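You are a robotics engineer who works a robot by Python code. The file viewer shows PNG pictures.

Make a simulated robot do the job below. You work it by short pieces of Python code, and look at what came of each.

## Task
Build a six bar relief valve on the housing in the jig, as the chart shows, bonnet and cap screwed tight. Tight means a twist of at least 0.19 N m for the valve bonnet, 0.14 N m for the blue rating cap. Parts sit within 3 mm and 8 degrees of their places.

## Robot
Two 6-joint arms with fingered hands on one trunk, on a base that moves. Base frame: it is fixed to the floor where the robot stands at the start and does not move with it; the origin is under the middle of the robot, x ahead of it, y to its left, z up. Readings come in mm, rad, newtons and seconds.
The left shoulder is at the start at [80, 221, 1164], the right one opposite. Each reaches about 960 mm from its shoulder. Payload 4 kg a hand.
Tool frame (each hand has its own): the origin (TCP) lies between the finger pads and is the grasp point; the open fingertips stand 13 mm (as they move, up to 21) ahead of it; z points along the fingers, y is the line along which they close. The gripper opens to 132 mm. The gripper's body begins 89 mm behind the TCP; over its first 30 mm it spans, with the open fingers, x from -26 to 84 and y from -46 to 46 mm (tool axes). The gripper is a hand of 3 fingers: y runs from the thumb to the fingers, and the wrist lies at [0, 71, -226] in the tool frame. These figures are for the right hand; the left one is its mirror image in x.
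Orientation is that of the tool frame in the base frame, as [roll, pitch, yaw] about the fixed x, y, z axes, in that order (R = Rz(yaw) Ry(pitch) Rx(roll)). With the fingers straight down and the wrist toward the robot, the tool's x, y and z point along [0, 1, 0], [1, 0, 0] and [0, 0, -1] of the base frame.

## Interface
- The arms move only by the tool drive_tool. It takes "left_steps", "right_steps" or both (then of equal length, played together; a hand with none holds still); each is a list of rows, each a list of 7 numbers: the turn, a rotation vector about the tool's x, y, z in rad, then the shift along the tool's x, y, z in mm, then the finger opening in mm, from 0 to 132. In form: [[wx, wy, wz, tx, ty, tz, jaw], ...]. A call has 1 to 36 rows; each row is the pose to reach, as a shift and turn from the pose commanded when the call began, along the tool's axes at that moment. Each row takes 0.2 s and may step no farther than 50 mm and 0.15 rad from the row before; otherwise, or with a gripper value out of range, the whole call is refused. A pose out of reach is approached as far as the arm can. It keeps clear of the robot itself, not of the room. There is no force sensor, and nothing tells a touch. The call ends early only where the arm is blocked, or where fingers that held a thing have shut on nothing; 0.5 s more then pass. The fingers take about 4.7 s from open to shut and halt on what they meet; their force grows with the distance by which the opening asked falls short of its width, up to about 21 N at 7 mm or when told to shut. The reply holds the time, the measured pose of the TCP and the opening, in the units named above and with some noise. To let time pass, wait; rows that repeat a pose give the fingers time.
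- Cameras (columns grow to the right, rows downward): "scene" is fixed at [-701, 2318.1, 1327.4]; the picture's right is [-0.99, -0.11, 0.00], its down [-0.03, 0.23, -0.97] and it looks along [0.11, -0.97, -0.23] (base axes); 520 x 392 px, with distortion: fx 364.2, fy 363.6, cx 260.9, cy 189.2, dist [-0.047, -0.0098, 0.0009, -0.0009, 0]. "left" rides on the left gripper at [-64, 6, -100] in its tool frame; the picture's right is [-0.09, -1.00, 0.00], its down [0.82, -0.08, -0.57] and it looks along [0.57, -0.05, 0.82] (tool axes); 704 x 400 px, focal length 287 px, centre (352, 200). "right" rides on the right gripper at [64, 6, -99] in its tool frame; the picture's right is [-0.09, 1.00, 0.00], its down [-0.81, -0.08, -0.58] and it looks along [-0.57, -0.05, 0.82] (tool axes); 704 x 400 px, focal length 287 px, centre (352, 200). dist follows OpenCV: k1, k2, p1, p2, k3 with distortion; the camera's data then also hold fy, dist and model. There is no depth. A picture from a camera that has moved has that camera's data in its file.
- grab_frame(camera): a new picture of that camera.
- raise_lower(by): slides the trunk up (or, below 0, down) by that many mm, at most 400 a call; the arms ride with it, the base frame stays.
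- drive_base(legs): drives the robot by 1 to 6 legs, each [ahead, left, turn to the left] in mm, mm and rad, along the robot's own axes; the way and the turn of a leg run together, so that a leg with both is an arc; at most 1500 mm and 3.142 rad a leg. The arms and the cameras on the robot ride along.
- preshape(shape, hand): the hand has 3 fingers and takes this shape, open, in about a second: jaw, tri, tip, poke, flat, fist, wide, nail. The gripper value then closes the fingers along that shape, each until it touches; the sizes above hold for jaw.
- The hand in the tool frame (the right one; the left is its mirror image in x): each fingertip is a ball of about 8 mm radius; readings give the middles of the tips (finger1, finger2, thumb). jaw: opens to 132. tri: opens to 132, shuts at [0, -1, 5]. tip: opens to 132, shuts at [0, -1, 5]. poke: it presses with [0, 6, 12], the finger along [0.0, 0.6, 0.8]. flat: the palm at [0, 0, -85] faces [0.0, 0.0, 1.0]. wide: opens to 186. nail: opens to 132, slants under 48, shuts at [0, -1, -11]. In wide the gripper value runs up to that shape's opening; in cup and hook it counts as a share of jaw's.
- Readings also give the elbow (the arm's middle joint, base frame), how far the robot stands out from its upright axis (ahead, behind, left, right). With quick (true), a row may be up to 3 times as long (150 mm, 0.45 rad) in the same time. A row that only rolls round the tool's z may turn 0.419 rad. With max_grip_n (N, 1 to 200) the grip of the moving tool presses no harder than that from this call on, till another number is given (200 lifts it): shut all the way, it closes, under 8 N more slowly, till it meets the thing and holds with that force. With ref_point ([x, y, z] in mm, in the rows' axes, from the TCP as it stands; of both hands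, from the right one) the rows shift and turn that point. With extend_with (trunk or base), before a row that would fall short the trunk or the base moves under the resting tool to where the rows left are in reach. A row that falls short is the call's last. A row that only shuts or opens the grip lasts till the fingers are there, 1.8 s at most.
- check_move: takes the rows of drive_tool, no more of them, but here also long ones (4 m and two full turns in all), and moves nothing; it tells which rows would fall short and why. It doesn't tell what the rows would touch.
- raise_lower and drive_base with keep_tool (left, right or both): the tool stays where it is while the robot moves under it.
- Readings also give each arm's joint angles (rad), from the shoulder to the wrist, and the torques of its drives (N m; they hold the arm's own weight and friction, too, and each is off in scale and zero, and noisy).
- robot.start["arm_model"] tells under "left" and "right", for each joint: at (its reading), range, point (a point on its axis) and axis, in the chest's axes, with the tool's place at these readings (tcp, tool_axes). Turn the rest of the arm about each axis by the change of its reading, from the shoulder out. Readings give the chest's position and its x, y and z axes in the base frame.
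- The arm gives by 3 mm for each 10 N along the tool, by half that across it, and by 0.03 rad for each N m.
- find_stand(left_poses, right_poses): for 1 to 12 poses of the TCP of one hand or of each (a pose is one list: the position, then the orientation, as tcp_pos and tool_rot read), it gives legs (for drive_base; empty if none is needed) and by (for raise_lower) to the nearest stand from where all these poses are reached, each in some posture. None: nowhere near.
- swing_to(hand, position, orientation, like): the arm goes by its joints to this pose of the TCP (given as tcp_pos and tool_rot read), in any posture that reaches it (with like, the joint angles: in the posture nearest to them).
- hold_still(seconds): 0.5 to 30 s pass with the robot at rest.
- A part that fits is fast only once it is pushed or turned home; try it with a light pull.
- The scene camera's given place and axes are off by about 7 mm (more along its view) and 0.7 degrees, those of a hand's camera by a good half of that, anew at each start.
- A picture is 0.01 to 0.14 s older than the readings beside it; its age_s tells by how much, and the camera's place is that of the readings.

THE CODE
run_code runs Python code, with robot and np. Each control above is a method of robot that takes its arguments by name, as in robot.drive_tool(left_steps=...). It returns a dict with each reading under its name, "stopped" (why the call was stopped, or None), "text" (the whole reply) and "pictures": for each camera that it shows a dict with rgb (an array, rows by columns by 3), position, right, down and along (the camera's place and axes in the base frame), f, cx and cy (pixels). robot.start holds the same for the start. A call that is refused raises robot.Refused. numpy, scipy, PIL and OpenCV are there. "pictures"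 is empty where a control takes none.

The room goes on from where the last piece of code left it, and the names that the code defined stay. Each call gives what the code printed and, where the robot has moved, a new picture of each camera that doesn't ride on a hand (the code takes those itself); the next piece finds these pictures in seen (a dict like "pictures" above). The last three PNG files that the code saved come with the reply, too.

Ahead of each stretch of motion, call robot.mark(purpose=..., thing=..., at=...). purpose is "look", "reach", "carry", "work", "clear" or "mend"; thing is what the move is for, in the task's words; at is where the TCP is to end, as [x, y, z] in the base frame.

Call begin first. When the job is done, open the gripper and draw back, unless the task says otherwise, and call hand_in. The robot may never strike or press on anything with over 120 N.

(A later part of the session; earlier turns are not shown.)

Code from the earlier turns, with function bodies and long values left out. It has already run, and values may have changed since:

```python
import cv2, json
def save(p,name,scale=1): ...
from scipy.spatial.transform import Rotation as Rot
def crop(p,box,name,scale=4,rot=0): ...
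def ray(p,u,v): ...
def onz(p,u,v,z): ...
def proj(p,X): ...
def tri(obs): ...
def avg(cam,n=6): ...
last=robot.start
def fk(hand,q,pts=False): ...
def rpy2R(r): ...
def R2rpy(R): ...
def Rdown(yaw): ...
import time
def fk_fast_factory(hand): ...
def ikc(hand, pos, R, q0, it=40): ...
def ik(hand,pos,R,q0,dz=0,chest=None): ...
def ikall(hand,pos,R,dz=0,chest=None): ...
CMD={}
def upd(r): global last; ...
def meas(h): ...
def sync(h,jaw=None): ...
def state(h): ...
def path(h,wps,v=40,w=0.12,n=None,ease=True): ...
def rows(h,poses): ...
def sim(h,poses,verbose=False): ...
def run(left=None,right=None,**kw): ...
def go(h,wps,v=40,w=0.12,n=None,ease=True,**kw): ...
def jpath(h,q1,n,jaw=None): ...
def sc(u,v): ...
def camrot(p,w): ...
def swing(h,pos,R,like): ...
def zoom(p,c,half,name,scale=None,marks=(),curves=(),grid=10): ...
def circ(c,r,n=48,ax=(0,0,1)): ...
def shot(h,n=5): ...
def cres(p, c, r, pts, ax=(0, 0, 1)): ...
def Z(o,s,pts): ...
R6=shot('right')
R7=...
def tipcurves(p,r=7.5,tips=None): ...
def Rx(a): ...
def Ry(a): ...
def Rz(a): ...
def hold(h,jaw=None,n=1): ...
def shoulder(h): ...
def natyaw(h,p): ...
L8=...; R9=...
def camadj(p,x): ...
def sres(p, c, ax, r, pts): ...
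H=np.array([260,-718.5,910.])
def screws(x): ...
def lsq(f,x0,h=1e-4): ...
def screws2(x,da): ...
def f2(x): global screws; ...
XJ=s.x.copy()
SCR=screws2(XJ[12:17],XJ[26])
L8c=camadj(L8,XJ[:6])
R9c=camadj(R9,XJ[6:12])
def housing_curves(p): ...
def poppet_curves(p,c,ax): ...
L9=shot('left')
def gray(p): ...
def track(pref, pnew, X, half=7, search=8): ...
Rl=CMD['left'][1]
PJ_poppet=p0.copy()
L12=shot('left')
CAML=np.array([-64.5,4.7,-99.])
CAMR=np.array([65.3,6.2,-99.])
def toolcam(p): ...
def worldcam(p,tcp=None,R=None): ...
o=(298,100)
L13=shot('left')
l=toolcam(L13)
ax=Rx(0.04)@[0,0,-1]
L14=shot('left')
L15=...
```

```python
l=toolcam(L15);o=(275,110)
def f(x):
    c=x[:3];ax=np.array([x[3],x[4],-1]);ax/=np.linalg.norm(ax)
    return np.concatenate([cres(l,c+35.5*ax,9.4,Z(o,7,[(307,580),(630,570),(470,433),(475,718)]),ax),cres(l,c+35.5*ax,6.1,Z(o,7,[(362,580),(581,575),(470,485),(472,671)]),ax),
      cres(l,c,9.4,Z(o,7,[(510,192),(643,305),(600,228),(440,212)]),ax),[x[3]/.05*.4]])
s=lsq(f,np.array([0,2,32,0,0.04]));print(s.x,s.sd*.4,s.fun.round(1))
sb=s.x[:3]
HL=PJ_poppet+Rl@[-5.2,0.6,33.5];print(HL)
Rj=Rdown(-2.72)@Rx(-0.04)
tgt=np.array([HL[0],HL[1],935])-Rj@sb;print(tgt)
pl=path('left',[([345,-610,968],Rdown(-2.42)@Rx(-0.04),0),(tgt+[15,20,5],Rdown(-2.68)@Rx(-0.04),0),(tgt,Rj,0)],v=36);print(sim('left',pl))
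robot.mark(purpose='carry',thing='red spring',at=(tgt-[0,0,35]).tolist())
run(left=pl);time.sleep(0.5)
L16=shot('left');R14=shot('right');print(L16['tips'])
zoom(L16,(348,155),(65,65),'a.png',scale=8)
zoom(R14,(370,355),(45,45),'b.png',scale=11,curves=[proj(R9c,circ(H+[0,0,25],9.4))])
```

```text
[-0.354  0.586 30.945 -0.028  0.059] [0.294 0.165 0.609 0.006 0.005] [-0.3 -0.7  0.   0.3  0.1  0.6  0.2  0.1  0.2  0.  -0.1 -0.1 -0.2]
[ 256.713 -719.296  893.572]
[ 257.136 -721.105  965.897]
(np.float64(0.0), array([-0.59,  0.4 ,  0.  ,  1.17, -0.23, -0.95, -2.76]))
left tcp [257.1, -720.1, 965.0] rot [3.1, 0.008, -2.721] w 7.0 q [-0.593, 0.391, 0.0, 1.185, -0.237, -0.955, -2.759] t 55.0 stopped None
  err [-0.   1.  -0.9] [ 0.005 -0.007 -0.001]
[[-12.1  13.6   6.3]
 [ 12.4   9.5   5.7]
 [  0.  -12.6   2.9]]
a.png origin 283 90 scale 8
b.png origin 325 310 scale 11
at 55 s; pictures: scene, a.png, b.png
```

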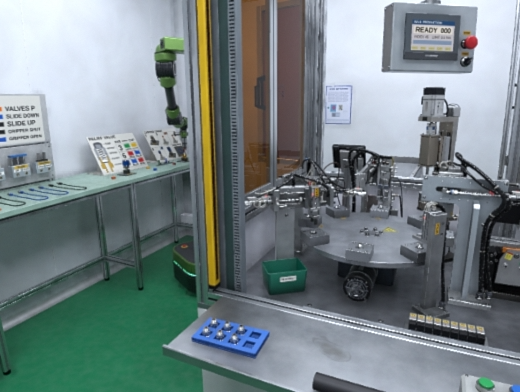

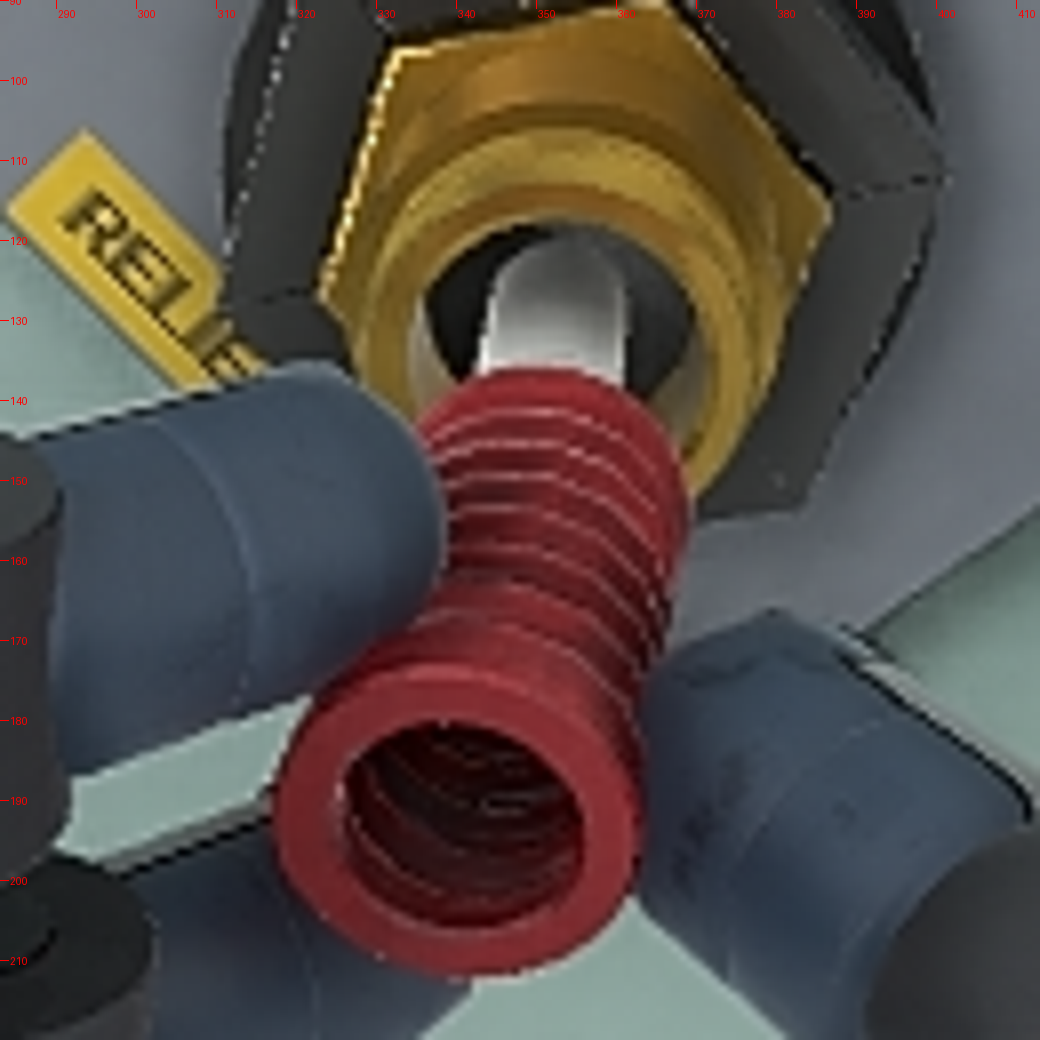

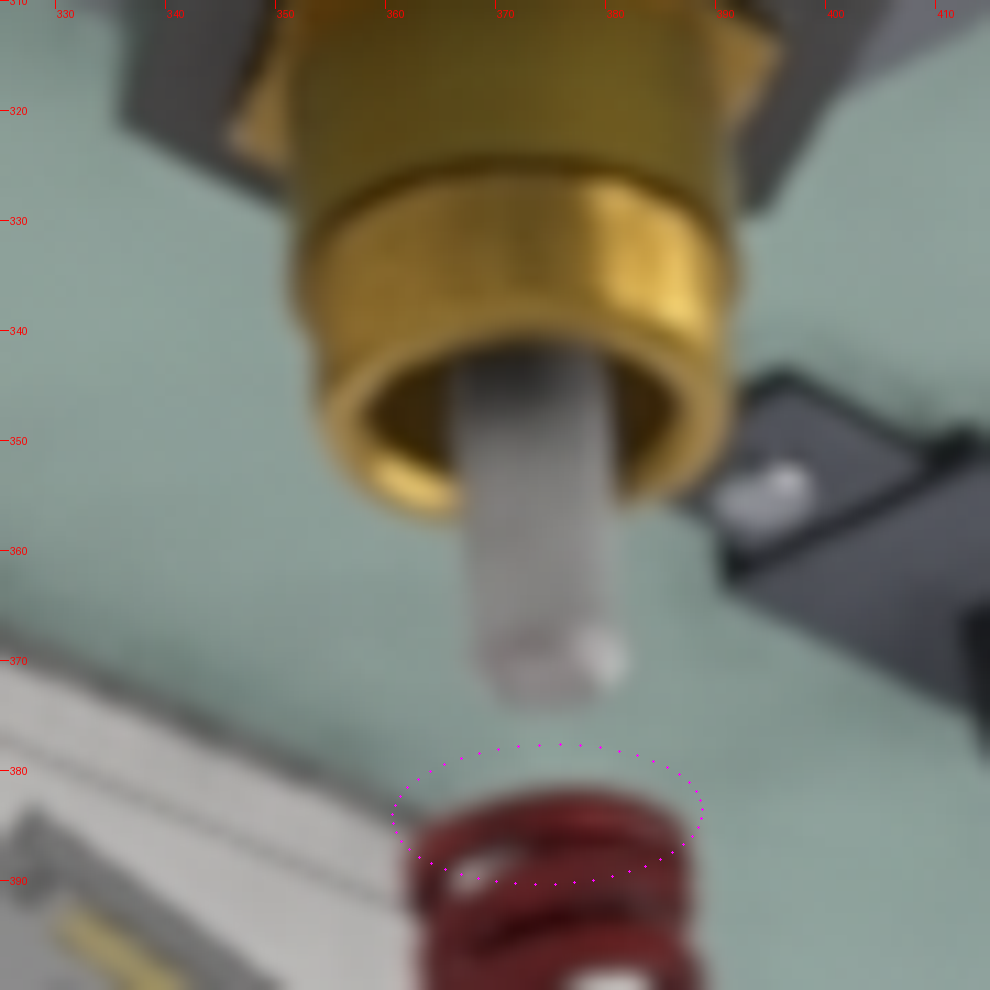

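```python
def rshift(pnew,pref=None,box=(335,285,405,330)):
    pref=pref or R9;x0,y0,x1,y1=box
    up=lambda a:cv2.resize(a,None,fx=8,fy=8,interpolation=cv2.INTER_CUBIC)
    r=cv2.matchTemplate(up(gray(pnew)[y0-5:y1+5,x0-5:x1+5]),up(gray(pref)[y0:y1,x0:x1]),cv2.TM_CCOEFF_NORMED);l=cv2.minMaxLoc(r)[3]
    return np.array(l)/8-5
def rcam(pnew):
    d=rshift(pnew);q=dict(R9c);q['cx']=q['cx']+d[0];q['cy']=q['cy']+d[1];q['rgb']=pnew['rgb'];print('shift',d);return q
r=rcam(R14);l0=camadj(L16,XJ[:6]);tr=[track(L8c,l0,SCR[k],5) for k in (0,1,3)];print(tr)
oa,ob=(283,90),(325,310)
def f(x):
    l=camadj(l0,x[:6]);c=H+x[6:9];ax=np.array([x[9],x[10],1]);ax/=np.linalg.norm(ax);ro,ri,Ln=x[11:14]
    o=[proj(l,SCR[k])-t[0] for k,t in zip((0,1,3),tr) if t[1]>.8 and t[0][1]>4]+[
       cres(l,H-[0,0,.6],10.63,Z(oa,8,[(560,220),(408,370),(708,370),(460,258),(660,260)])),
       cres(l,H-[0,0,10],15.7,Z(oa,8,[(570,103)])),
       cres(l,c+Ln*ax,ro,Z(oa,8,[(272,820),(645,820),(460,662),(465,981)]),ax),cres(l,c+Ln*ax,ri,Z(oa,8,[(338,820),(586,825),(460,722),(462,928)]),ax),
       cres(l,c,ro,Z(oa,8,[(540,364),(692,500),(650,405),(450,398)]),ax),
       cres(r,c,ro,Z(ob,11,[(565,785),(470,808),(650,805)]),ax),sres(r,c,ax,ro,Z(ob,11,[(404,870),(692,860),(416,960),(704,980)]))]
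    return np.concatenate([x[:3]/3,x[3:6]/.003,[(Ln-35)/1.5],np.concatenate(o)/.4])
s=lsq(f,np.r_[np.zeros(6),0,0,25,0,0,9,6,35]);print(s.x,s.sd,s.fun.round(1),sep='\n')
```

```text
shift [0.125 0.375]
[(array([365.866,   4.515]), 0.716938853263855), (array([273.355,  91.775]), 0.8592483997344971), (array([434.881, 125.172]), 0.8697043061256409)]
[ 0.47   1.793 -0.892 -0.     0.001 -0.     1.956  0.671 25.998 -0.013  0.071  8.786  5.835 37.863]
[0.466 0.394 0.631 0.002 0.002 0.002 0.187 0.141 0.194 0.012 0.006 0.094 0.106 0.86 ]
[ 0.2  0.6 -0.3 -0.1  0.5 -0.   1.9 -0.8  0.5  0.6  0.7 -0.2  0.5 -0.2 -1.  -0.5  0.5  1.5  0.1  0.3  0.4 -0.   1.1 -0.6 -0.7 -0.1 -0.1  0.5 -0.4  1.1  0.
 -1.  -0.6  0.  -1.5 -1.4]
at 55 s; pictures: none, as the robot has not moved
```

```python
p0,Rc,_=CMD['left'];piv=p0+Rc@sb
dR=Rot.from_rotvec([0.068,0.013,0]).as_matrix();Rn=dR@Rc
tgt=piv+[-1.9,-0.55,-6.5]-Rn@sb
go('left',[(tgt,Rn,0)],n=2,ease=False);time.sleep(0.5)
L17=shot('left');R15=shot('right');r=rcam(R15)
zoom(L17,(348,155),(65,65),'a.png',scale=8)
zoom(R15,(370,355),(45,45),'b.png',scale=11,curves=[proj(r,circ(H+[0,0,19.5],8.8))])
```

```text
left tcp [256.3, -722.1, 957.8] rot [3.035, 0.02, -2.724] w 7.0 q [-0.593, 0.447, 0.0, 1.087, -0.225, -0.977, -2.768] t 55.8 stopped None
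  err [ 0.7  1.6 -1.4] [ 0.001 -0.004 -0.003]
shift [0.75 0.5 ]
a.png origin 283 90 scale 8
b.png origin 325 310 scale 11
at 56 s; pictures: scene, a.png, b.png
```

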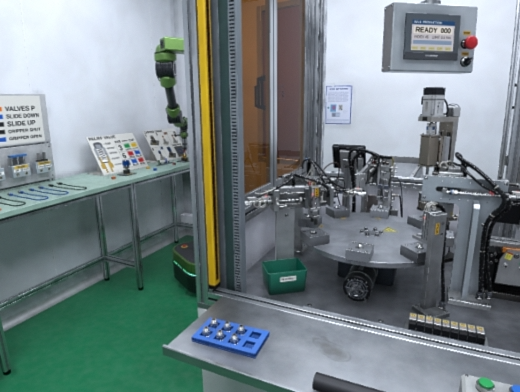

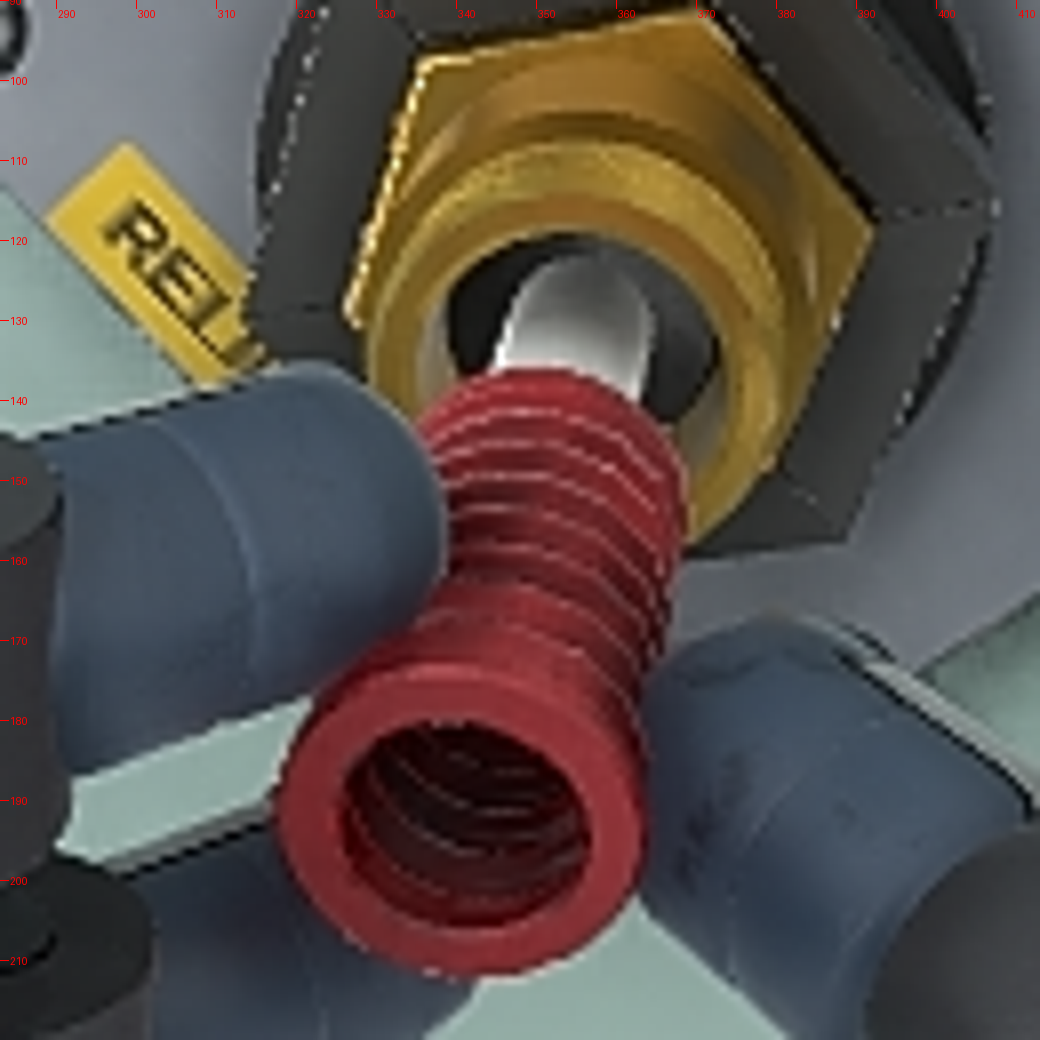

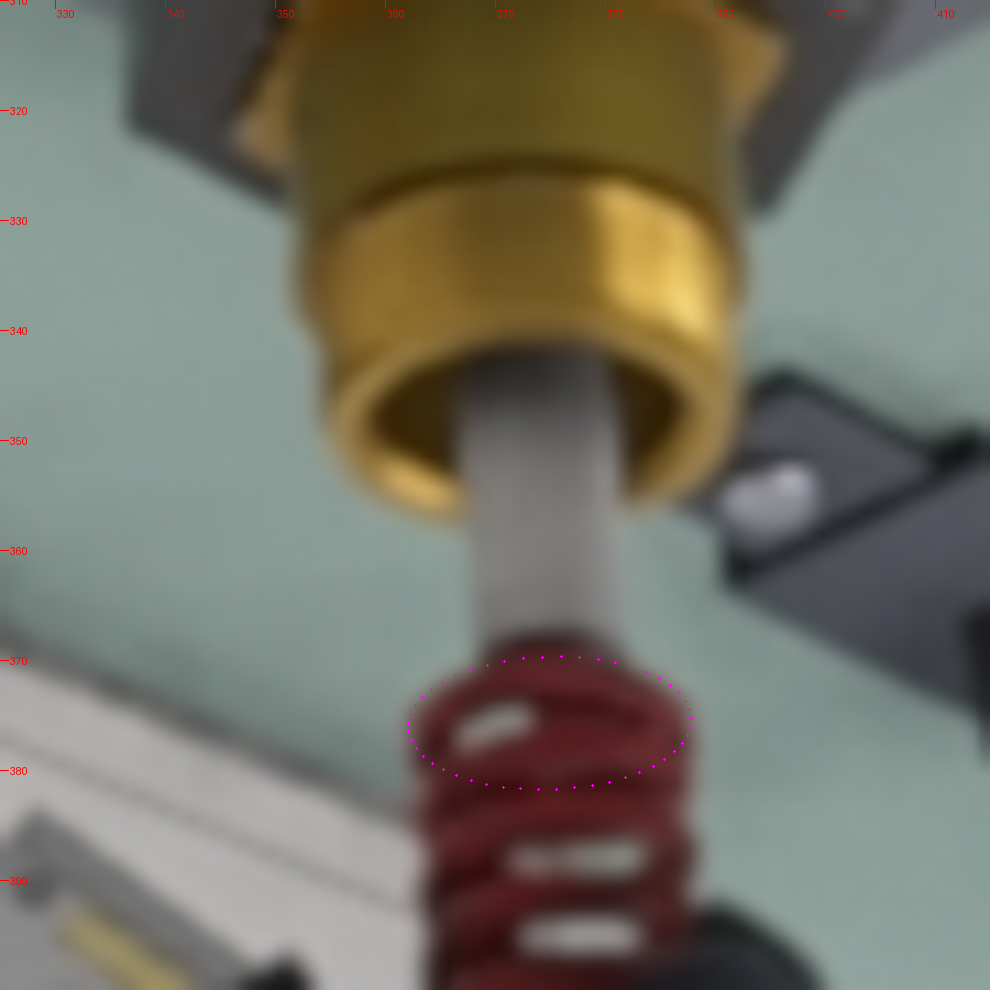

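```python
p0,Rc,_=CMD['left']
run(left=[(p0+[0,-0.1,-z],Rc,0) for z in (3,7,11,15)]);time.sleep(0.4)
L18=shot('left');R16=shot('right');r=rcam(R16)
zoom(L18,(348,155),(65,65),'a.png',scale=8)
zoom(R16,(370,355),(45,45),'b.png',scale=11,curves=[proj(r,circ(H+[0,0,4.5],8.8))])
```

```text
left tcp [256.4, -724.2, 943.2] rot [3.035, 0.02, -2.724] w 7.1 q [-0.593, 0.461, 0.0, 1.021, -0.236, -0.927, -2.751] t 57.0 stopped None
  err [ 0.8 -0.4 -1. ] [ 0.001 -0.004 -0.003]
shift [0.125 0.25 ]
a.png origin 283 90 scale 8
b.png origin 325 310 scale 11
at 57 s; pictures: scene, a.png, b.png
```

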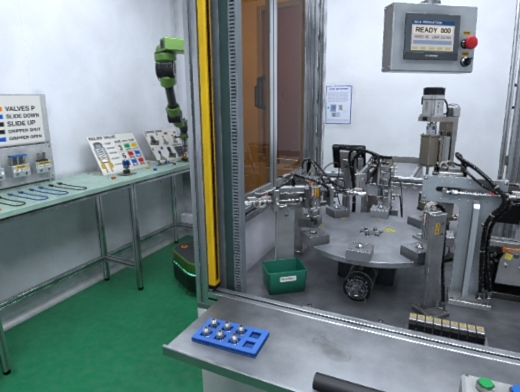

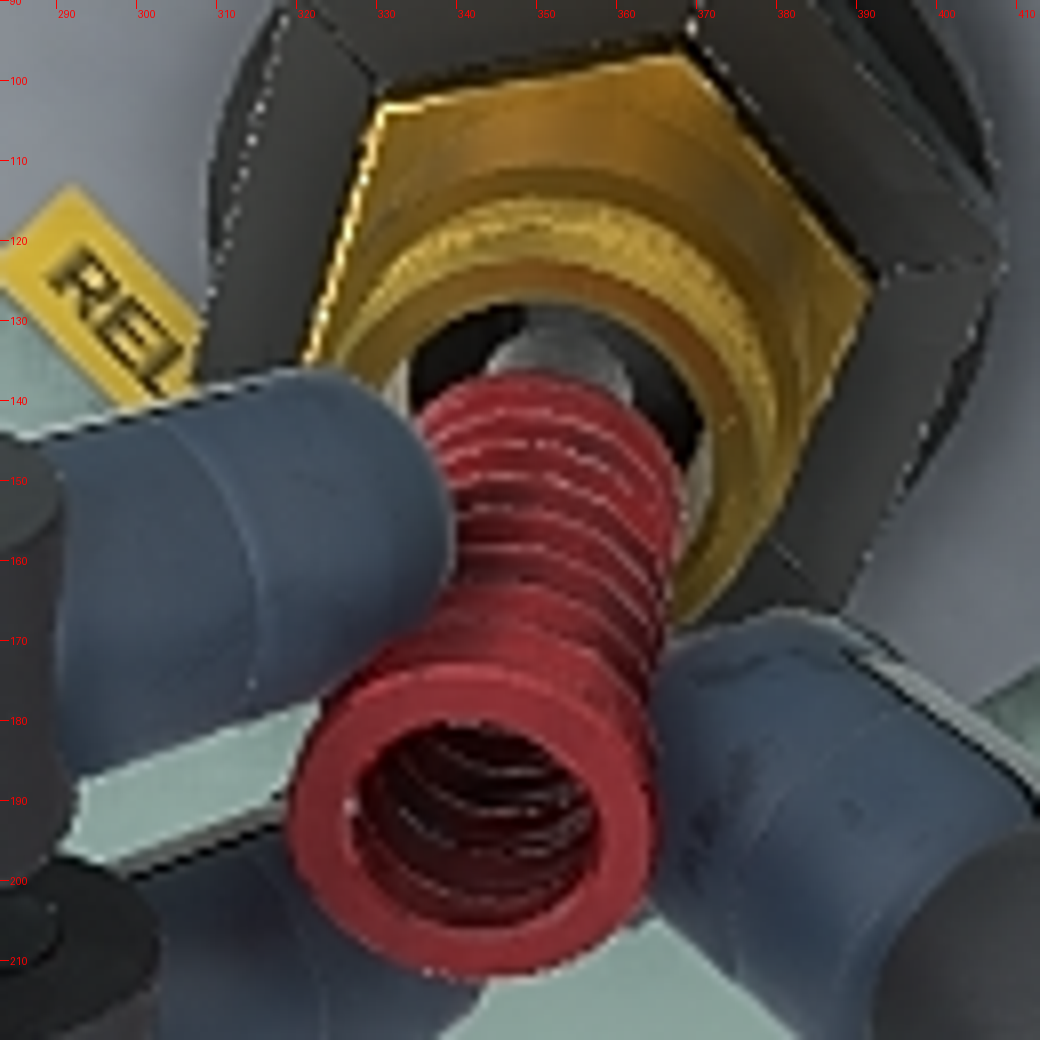

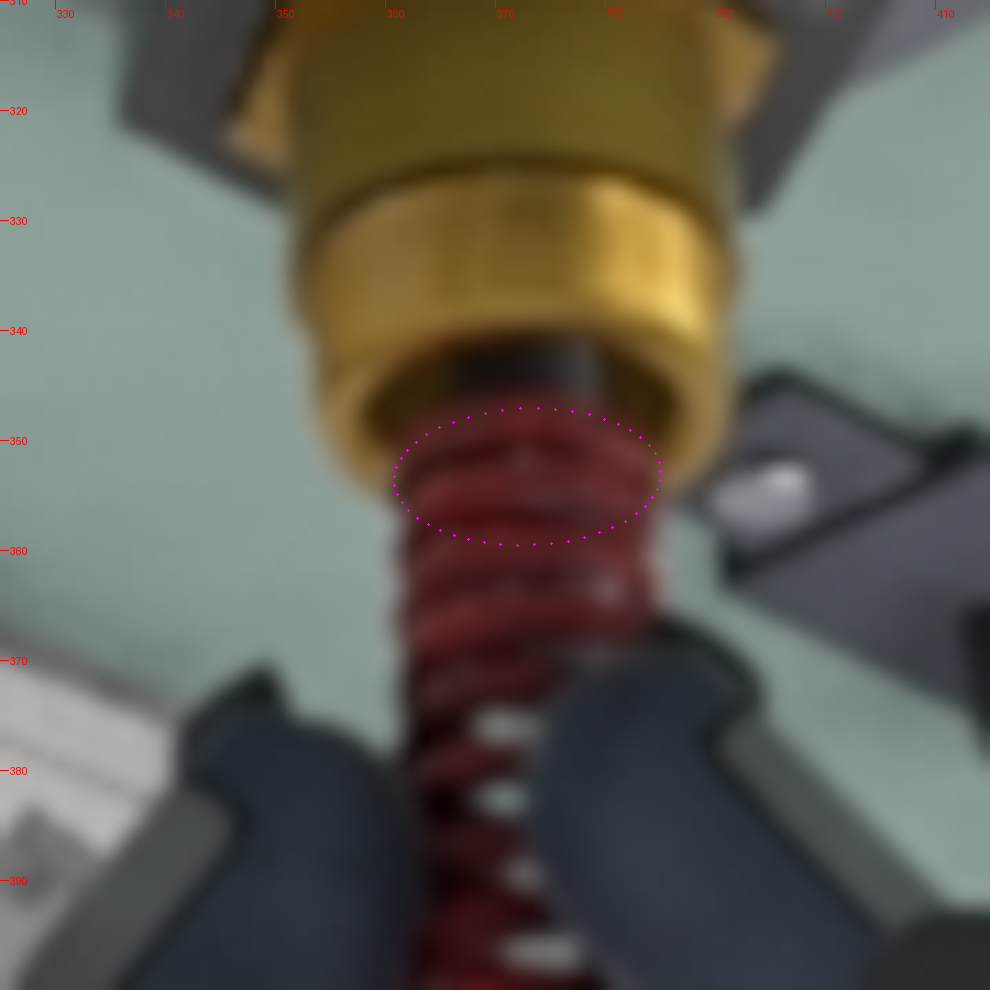

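```python
p0,Rc,_=CMD['left']
run(left=[(p0+[-0.2,0.6,-z],Rc,0) for z in (3,7,10,12.5)])
p0=CMD['left'][0].copy()
Robs=Rdown(-2.3)@Ry(0.3);pobs=np.array([348,-620,918.])
print(Robs[:,2])
pl=[(p0,Rc,30),(p0+[0,0,8],Rc,32),(p0+[0,0,24],Rc,34),(p0+[8,8,38],Rc,36)]
sv=CMD['left'];CMD['left']=list(pl[-1]);pl+=path('left',[([310,-662,960],Rdown(-2.5)@Ry(0.15),36),(pobs,Robs,36)],v=30,w=0.11,ease=False);CMD['left']=sv
print(len(pl),sim('left',pl));c=robot.check_move(left_steps=rows('left',pl));print(c['text'])
if 'every row is in reach' in c['text'] and not last['stopped']:
    robot.mark(purpose='clear',thing='red spring',at=pobs.tolist())
    run(left=pl);time.sleep(0.4)
L19=shot('left');R17=shot('right');r=rcam(R17)
save(L19,'a.png',2)
zoom(R17,(370,355),(45,45),'b.png',scale=9,curves=[proj(r,circ(H+[0,0,-11.3+37],8.8))])
zoom(R17,(356,180),62,'c.png')
```

```text
left tcp [257.2, -721.9, 930.5] rot [3.035, 0.02, -2.724] w 7.1 q [-0.593, 0.469, 0.0, 0.969, -0.243, -0.885, -2.74] t 58.3 stopped None
  err [ 1.8  1.3 -1.2] [ 0.001 -0.004 -0.003]
[-0.197 -0.22  -0.955]
10 (np.float64(0.1), array([-0.29,  0.1 ,  0.  ,  1.41, -0.08, -0.76, -2.57]))
every row is in reach
left fingertips at the last pose, as now bent (base frame): [[346.0, -604.0, 908.0], [334.0, -623.0, 916.0], [357.0, -629.0, 914.0]]
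left tcp [348.5, -618.0, 918.9] rot [3.141, -0.298, -2.301] w 35.6 q [-0.286, 0.087, 0.0, 1.424, -0.087, -0.763, -2.569] t 61.8 stopped None
  err [0.5 2.  0.9] [ 0.002 -0.001 -0.001]
shift [ 0.   -0.25]
b.png origin 325 310 scale 9
c.png origin 294 118 scale 8
at 62 s; pictures: scene, a.png, b.png, c.png
```

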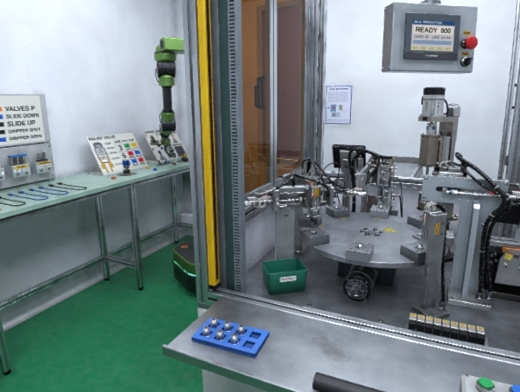

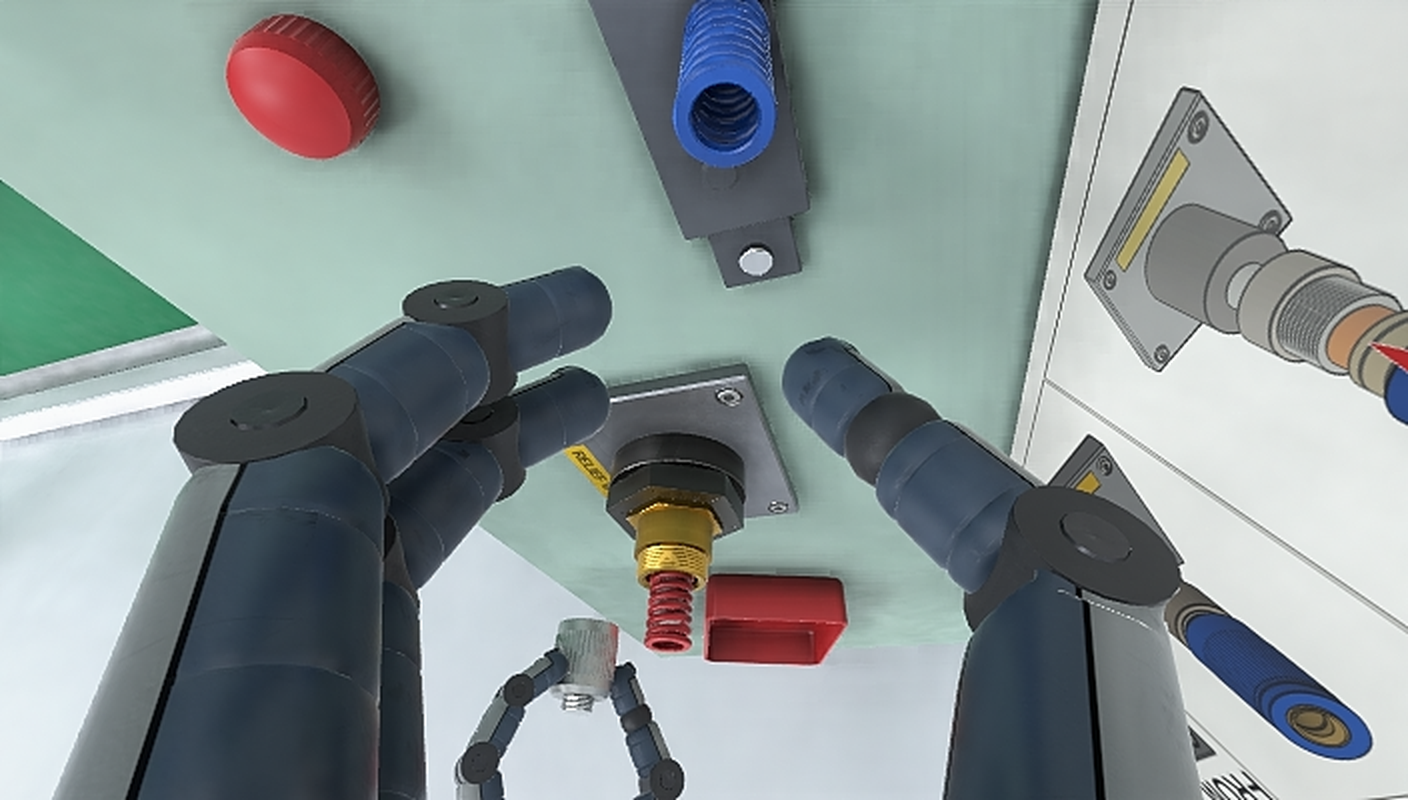

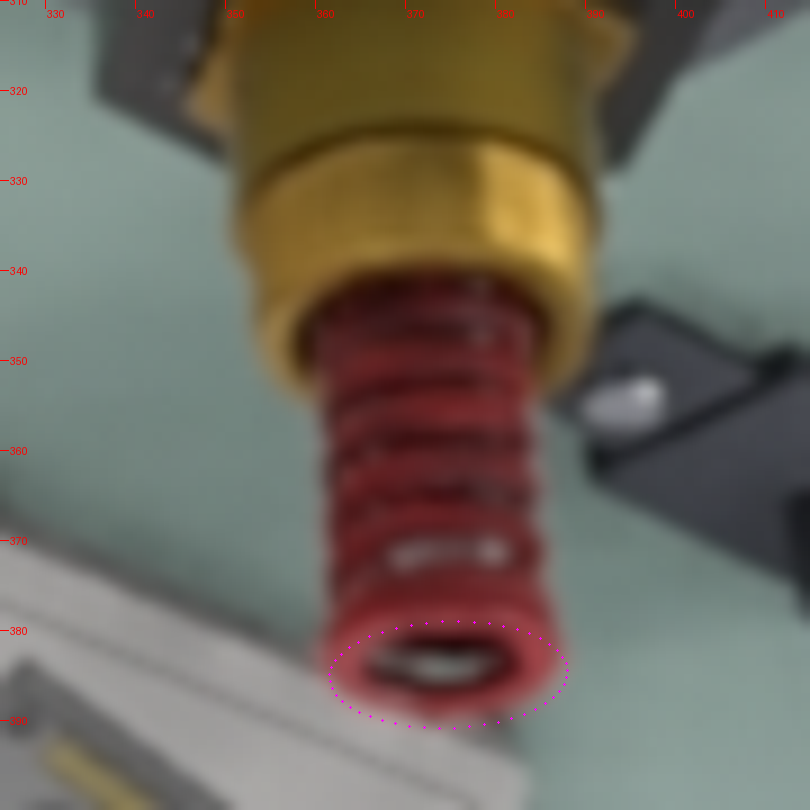

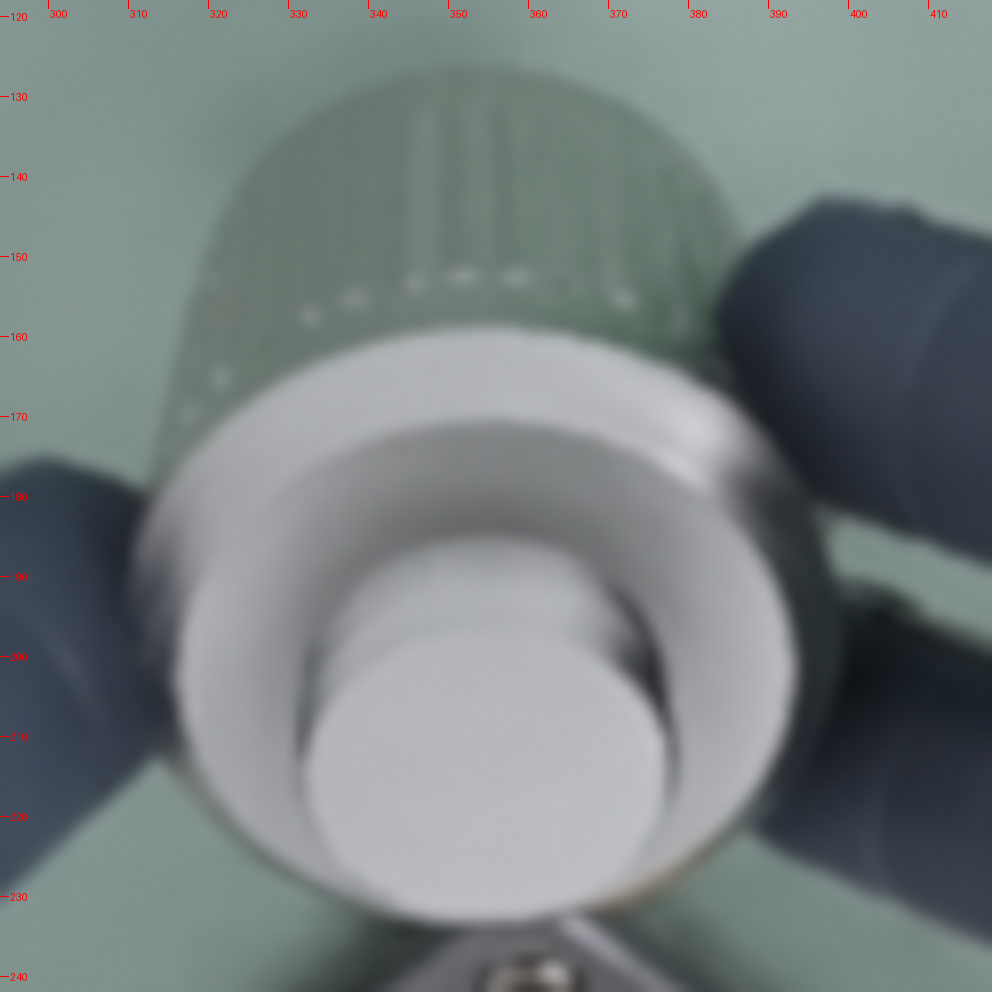

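```python
rt=toolcam(R17);o=(294,118)
BON_R=dict(bot=[(480,63),(320,110),(640,112),(240,188),(725,200)],body=[(490,326),(300,375),(680,375),(130,590),(842,610)],sh=[(490,420),(176,675),(797,665),(300,478),(680,478),(250,838),(720,838)],stub=[(305,780),(668,770),(490,633),(485,920)])
def bres(p,c,ax,d,o,sc,dims=(17.8,34.6,14.9,37.7,8.6,45.2)):
    g={'bot':(0.3,dims[0]),'body':(dims[1],dims[0]),'sh':(dims[3],dims[2]),'stub':(dims[5],dims[4])}
    return np.concatenate([sres(p,c,ax,dims[0],Z(o,sc,v)) if k=='side' else cres(p,c+g[k][0]*ax,g[k][1],Z(o,sc,v),ax) for k,v in d.items()])
D0=np.array((17.8,34.6,14.9,37.7,8.6,45.2))
def f(x):
    ax=np.array([x[3],x[4],-1]);ax/=np.linalg.norm(ax)
    return np.r_[bres(rt,x[:3],ax,BON_R,o,8,x[5:])/.4,(x[5:]-D0)/[.2,.5,.3,.5,.3,.6]]
s=lsq(f,np.r_[0,1.5,30,0,0,D0]);print(s.x,s.sd,s.fun.round(1),sep='\n')
bb=s.x[:3].copy();bax=np.array([s.x[3],s.x[4],-1]);bax/=np.linalg.norm(bax)
# housing in the right arm's commanded frame
Rr=CMD['right'][1];off=CMD['right'][0]+R17['R']@CAMR-R9c['position'];print('off',off,Rot.from_matrix(R17['R']@Rr.T).as_rotvec())
HR=H+off
sr=shoulder('right');hd=np.arctan2(H[1]-sr[1],H[0]-sr[0]);print(sr,hd,np.linalg.norm((H-sr)[:2]))
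for z in (973,940,932):
    ok='';q=np.array(last['right_joint angles'])
    for y in np.arange(3.05,-3.1,-0.1):
        q,e=ik('right',[HR[0],HR[1],z],Rdown(hd+np.pi/2+y),q);ok+='#' if e<1 else '.'
    print(z,ok)
zoom(L19,(293,335),(30,30),'a.png')
```

```text
[-0.707  0.837 29.284  0.014  0.007 17.773 34.362 14.972 38.075  8.354 45.191]
[0.509 0.145 0.954 0.006 0.004 0.163 0.349 0.16  0.321 0.115 0.353]
[ 1.1  0.1 -0.2 -1.  -1.   0.8 -0.6  0.1  0.3  0.1  0.6  0.4  0.8 -1.  -0.4 -0.4  0.   0.5 -0.5 -0.3 -0.3 -0.1 -0.5  0.2  0.7 -0.8 -0. ]
off [ 1.3    2.735 -2.237] [-0.     0.006 -0.   ]
[-164.678 -430.502 1564.25 ] -0.5959159493747929 513.1219172926593
973 .######################................######################.
940 #############################################################.
932 #############################################################.
a.png origin 263 305 scale 16
at 62 s; pictures: a.png
```

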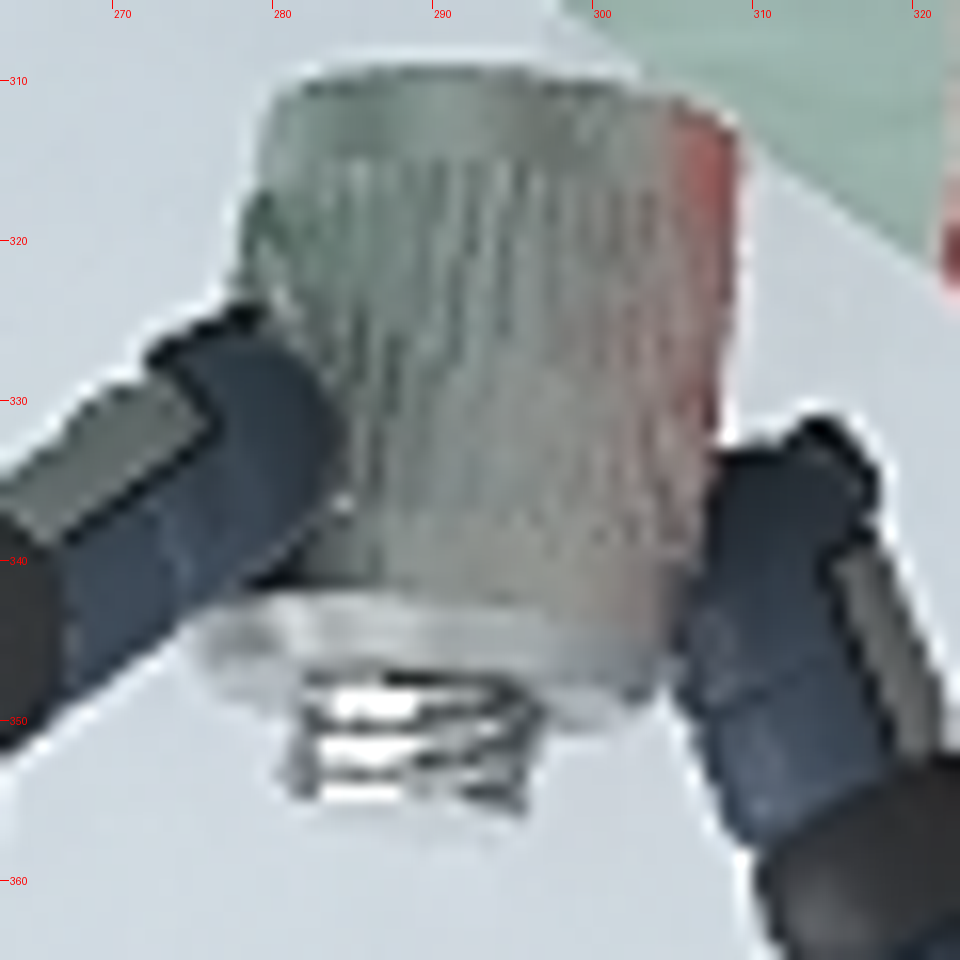

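```python
YAW0=hd+np.pi/2+2.9
Rb=Rdown(YAW0);tgt=HR+[0,0,34]-Rb@bb
pr=path('right',[([175,-768,962],Rdown(-2.55),0),([222,-739,976],Rdown(-2.47),0),(tgt,Rb,0)],v=30);print(tgt,sim('right',pr))
c=robot.check_move(right_steps=rows('right',pr));print(c['text'])
if 'every row is in reach' in c['text']:
    robot.mark(purpose='carry',thing='valve bonnet',at=(tgt-[0,0,38]).tolist())
    run(right=pr,max_grip_n=200);time.sleep(0.5)
L20=shot('left');R18=shot('right');print(R18['tips'],last['right_joint torques'])
zoom(L20,(335,330),(65,65),'a.png',scale=8);zoom(R18,(356,150),(80,85),'b.png',scale=6);save(R18,'c.png',2)
```

```text
[ 261.334 -716.859  971.047] (np.float64(0.2), array([-0.31,  0.17,  0.  ,  1.5 , -0.22, -1.  , -2.8 ]))
every row is in reach
right fingertips at the last pose, as now bent (base frame): [[238.0, -709.0, 966.0], [257.0, -695.0, 967.0], [276.0, -734.0, 968.0]]
right tcp [261.0, -719.0, 970.8] rot [-3.139, 0.0, -2.41] w 28.6 q [-0.314, 0.161, 0.0, 1.511, -0.218, -1.0, -2.803] t 64.2 stopped None
  err [-0.3 -2.1 -0.2] [-0.002 -0.002 -0.002]
[[ 12.   21.8   4.7]
 [-12.2  20.2   4.2]
 [ -0.2 -22.5   3.1]] [-2.17, 12.13, -0.18, 7.06, -0.25, 0.41, 0.14]
a.png origin 270 265 scale 8
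b.png origin 276 65 scale 6
at 64 s; pictures: scene, a.png, b.png, c.png
```

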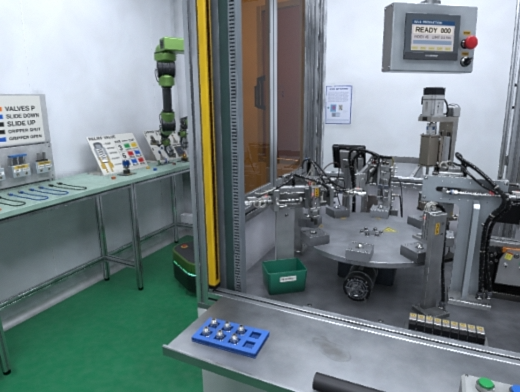

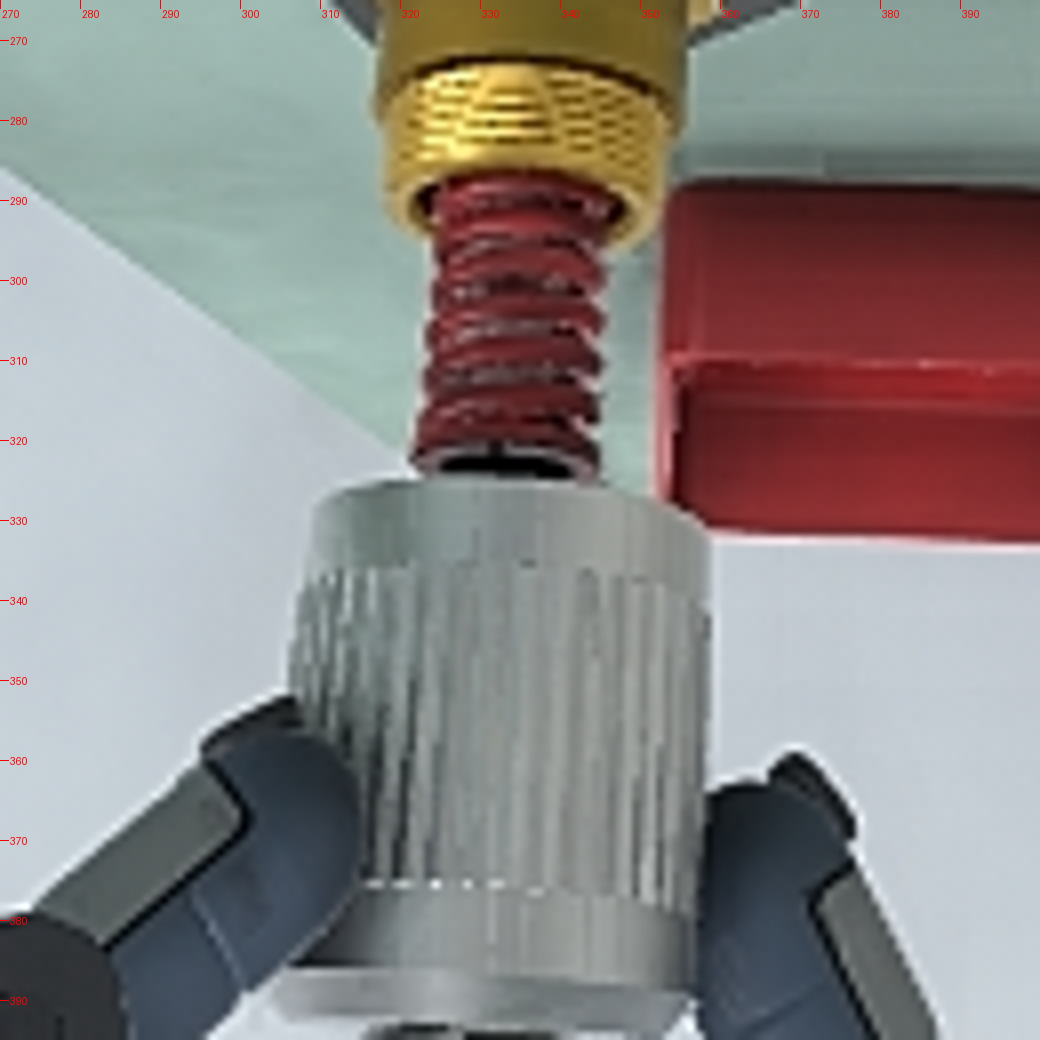

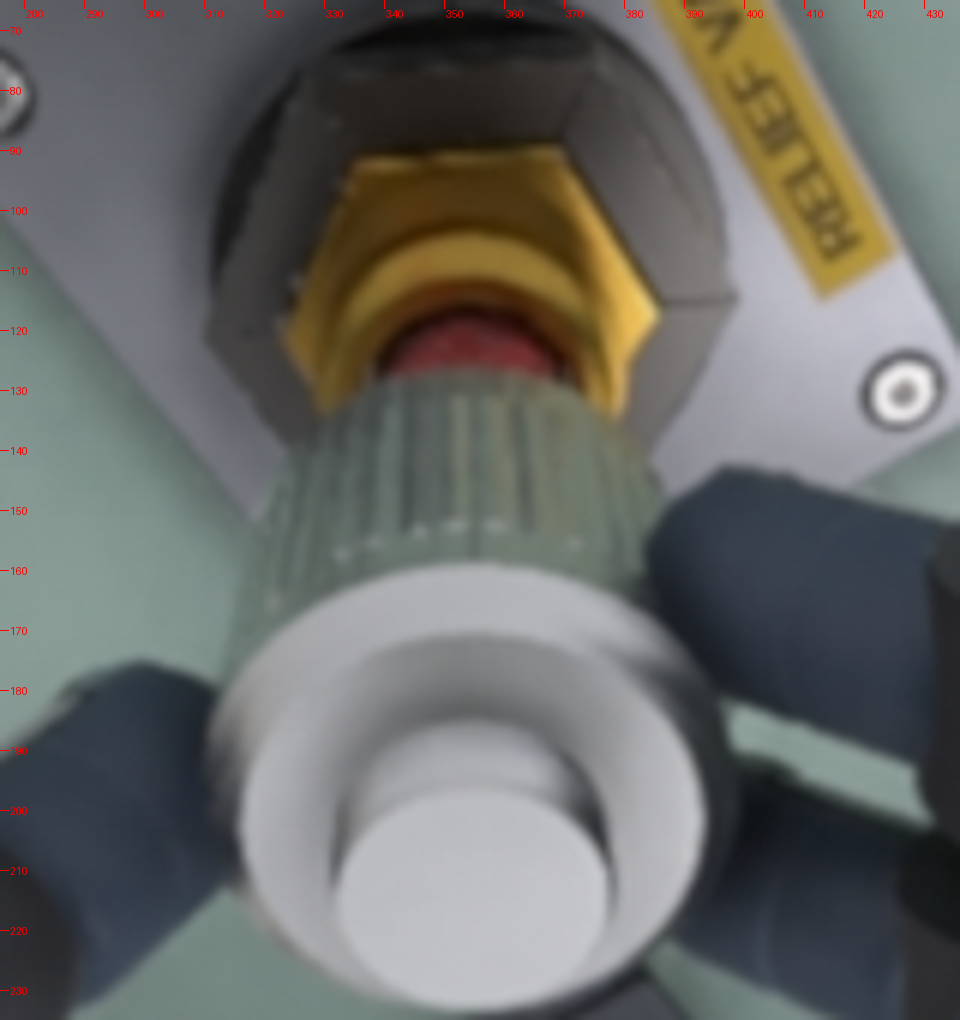

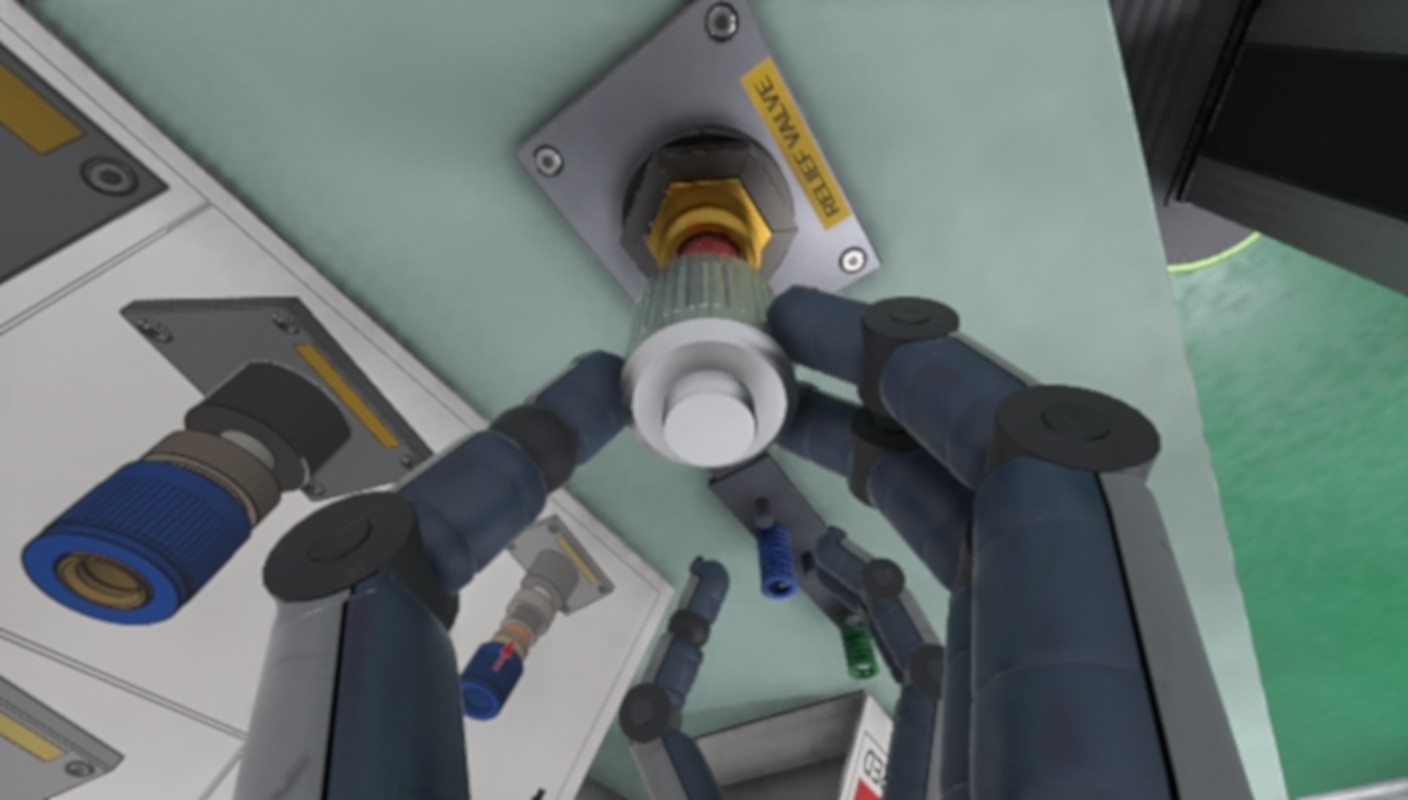

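```python
oa,ob=(270,265),(276,65)
BON_R2=dict(bot=[(470,366)],body=[(470,563),(330,600),(620,602),(205,765),(738,770)],sh=[(475,633),(240,820),(706,815),(330,678),(620,679)],stub=[(337,903),(609,895),(475,790),(472,1008)])
BON_L=dict(bot=[(500,476),(380,482),(640,497)],side=[(306,560),(293,660),(711,570),(706,720),(698,900)],body=[(500,968),(340,966),(640,984)])
def f(x):
    l=camadj(L20,x[:6]);r=camadj(R18,x[6:12]);c=H+x[12:15];ax=np.array([x[15],x[16],1]);ax/=np.linalg.norm(ax);d=x[17:23]
    o=[(proj(l,SCR[0])-[729/2,397.5/2])/1.5,(proj(l,SCR[3])-[778/2,508/2])/1.5,
       proj(r,SCR[2])-[361,11],proj(r,SCR[3])-[273.8,80.7],proj(r,SCR[1])-Z(ob,6,(903,391)),
       cres(r,H-[0,0,.6],10.63,Z(ob,6,[(472,308),(400,337),(545,337)])),cres(r,H-[0,0,10],14,Z(ob,6,[(472,232)]))/2,
       sres(l,H,[0,0,1],15.7,Z(oa,8,[(378,60),(688,80)])),cres(l,H-[0,0,10],14,Z(oa,8,[(530,62)]))/2,cres(l,H+[0,0,0.5],11.3,Z(oa,8,[(525,168)])),
       bres(r,c,ax,BON_R2,ob,6,d),bres(r,c,ax,dict(bot=BON_R['bot']),(294,118),8,d),bres(l,c,ax,BON_L,oa,8,d)]
    return np.concatenate([x[:3]/3,x[3:6]/.004,x[6:9]/3,x[9:12]/.004,(d-D0)/[.3,.5,.3,.5,.3,.6],np.concatenate(o)/.4])
s=lsq(f,np.r_[np.zeros(12),0,0,34,0,0,D0]);print(s.x,s.sd,s.fun.round(1),sep='\n')
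XB=s.x.copy();L20c=camadj(L20,XB[:6]);R18c=camadj(R18,XB[6:12]);DB=XB[17:23]
print('bonnet in tool',R18['R'].T@(H+XB[12:15]-R18c['position'])+CAMR)
```

```text
[ 3.003 -1.646 -1.738  0.001  0.001  0.002 -2.968 -1.636  1.115  0.003 -0.004 -0.002  1.609  0.613 29.766 -0.021 -0.004 17.986 34.872 15.168 38.548  8.509
 45.631]
[0.882 0.877 0.892 0.003 0.003 0.003 0.56  0.549 0.492 0.003 0.003 0.002 0.212 0.228 0.303 0.005 0.005 0.094 0.201 0.107 0.301 0.091 0.279]
[ 1.  -0.5 -0.6  0.3  0.3  0.5 -1.  -0.5  0.4  0.8 -1.  -0.6  0.6  0.5  0.9  1.7 -0.3  0.7 -0.1 -0.8  0.3  0.6 -0.3 -0.  -0.5  0.2  0.9  2.  -0.5 -1.6 -0.8
  1.7  0.3  0.9 -1.4  0.4  0.7  1.  -0.  -0.1  0.3 -0.1  0.5  0.4  1.1 -0.9 -0.7  0.1 -0.5  0.   0.3  1.  -0.  -0.3 -1.  -1.   0.7  0.3  0.2  0.   0.2  0.4
  0.1 -0.9  0.4 -0.7 -0.4]
bonnet in tool [-2.318  0.457 30.664]
at 64 s; pictures: none, as the robot has not moved
```

```python
bb=np.array([0.3,1.1,30.7])
p0,Rc,_=CMD['right'];piv=p0+Rc@bb
Rn=Rot.from_rotvec([-0.004,0.019,0]).as_matrix()@Rc
t=piv+[-1.6,-0.6,0]-Rn@bb
run(right=[(t-[0,0,z],Rn,0) for z in (3,9,15,21,25.5)]);time.sleep(0.5)
def lcam(pnew):
    d=rshift(pnew,L20,(300,215,375,262));q=dict(L20c);q['cx']=q['cx']+d[0];q['cy']=q['cy']+d[1];q['rgb']=pnew['rgb'];print('shift',d);return q
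def bon_curves(p,c,ax=np.array([0,0,1.])): return [proj(p,circ(c+z*ax,r,ax=ax)) for z,r in ((.3,DB[0]),(DB[1],DB[0]),(DB[3],DB[2]),(DB[5],DB[4]))]
L21=shot('left');R19=shot('right');print(R19['tips'],last['right_joint torques'])
zoom(L21,(335,320),(55,55),'a.png',scale=9,curves=bon_curves(lcam(L21),H+[0,0,4.3]));zoom(R19,(356,150),(80,85),'b.png',scale=6)
```

```text
right tcp [260.7, -719.4, 944.7] rot [3.133, -0.015, -2.409] w 28.6 q [-0.319, 0.173, 0.0, 1.426, -0.241, -0.944, -2.78] t 65.6 stopped None
  err [ 0.4 -2.1 -0.8] [ 0.    -0.002 -0.001]
[[ 12.   21.8   4.7]
 [-12.2  20.2   4.2]
 [ -0.2 -22.5   3.1]] [-1.68, 12.06, -0.26, 7.19, -0.25, 0.43, 0.13]
shift [0. 0.]
a.png origin 280 265 scale 9
b.png origin 276 65 scale 6
at 66 s; pictures: scene, a.png, b.png
```

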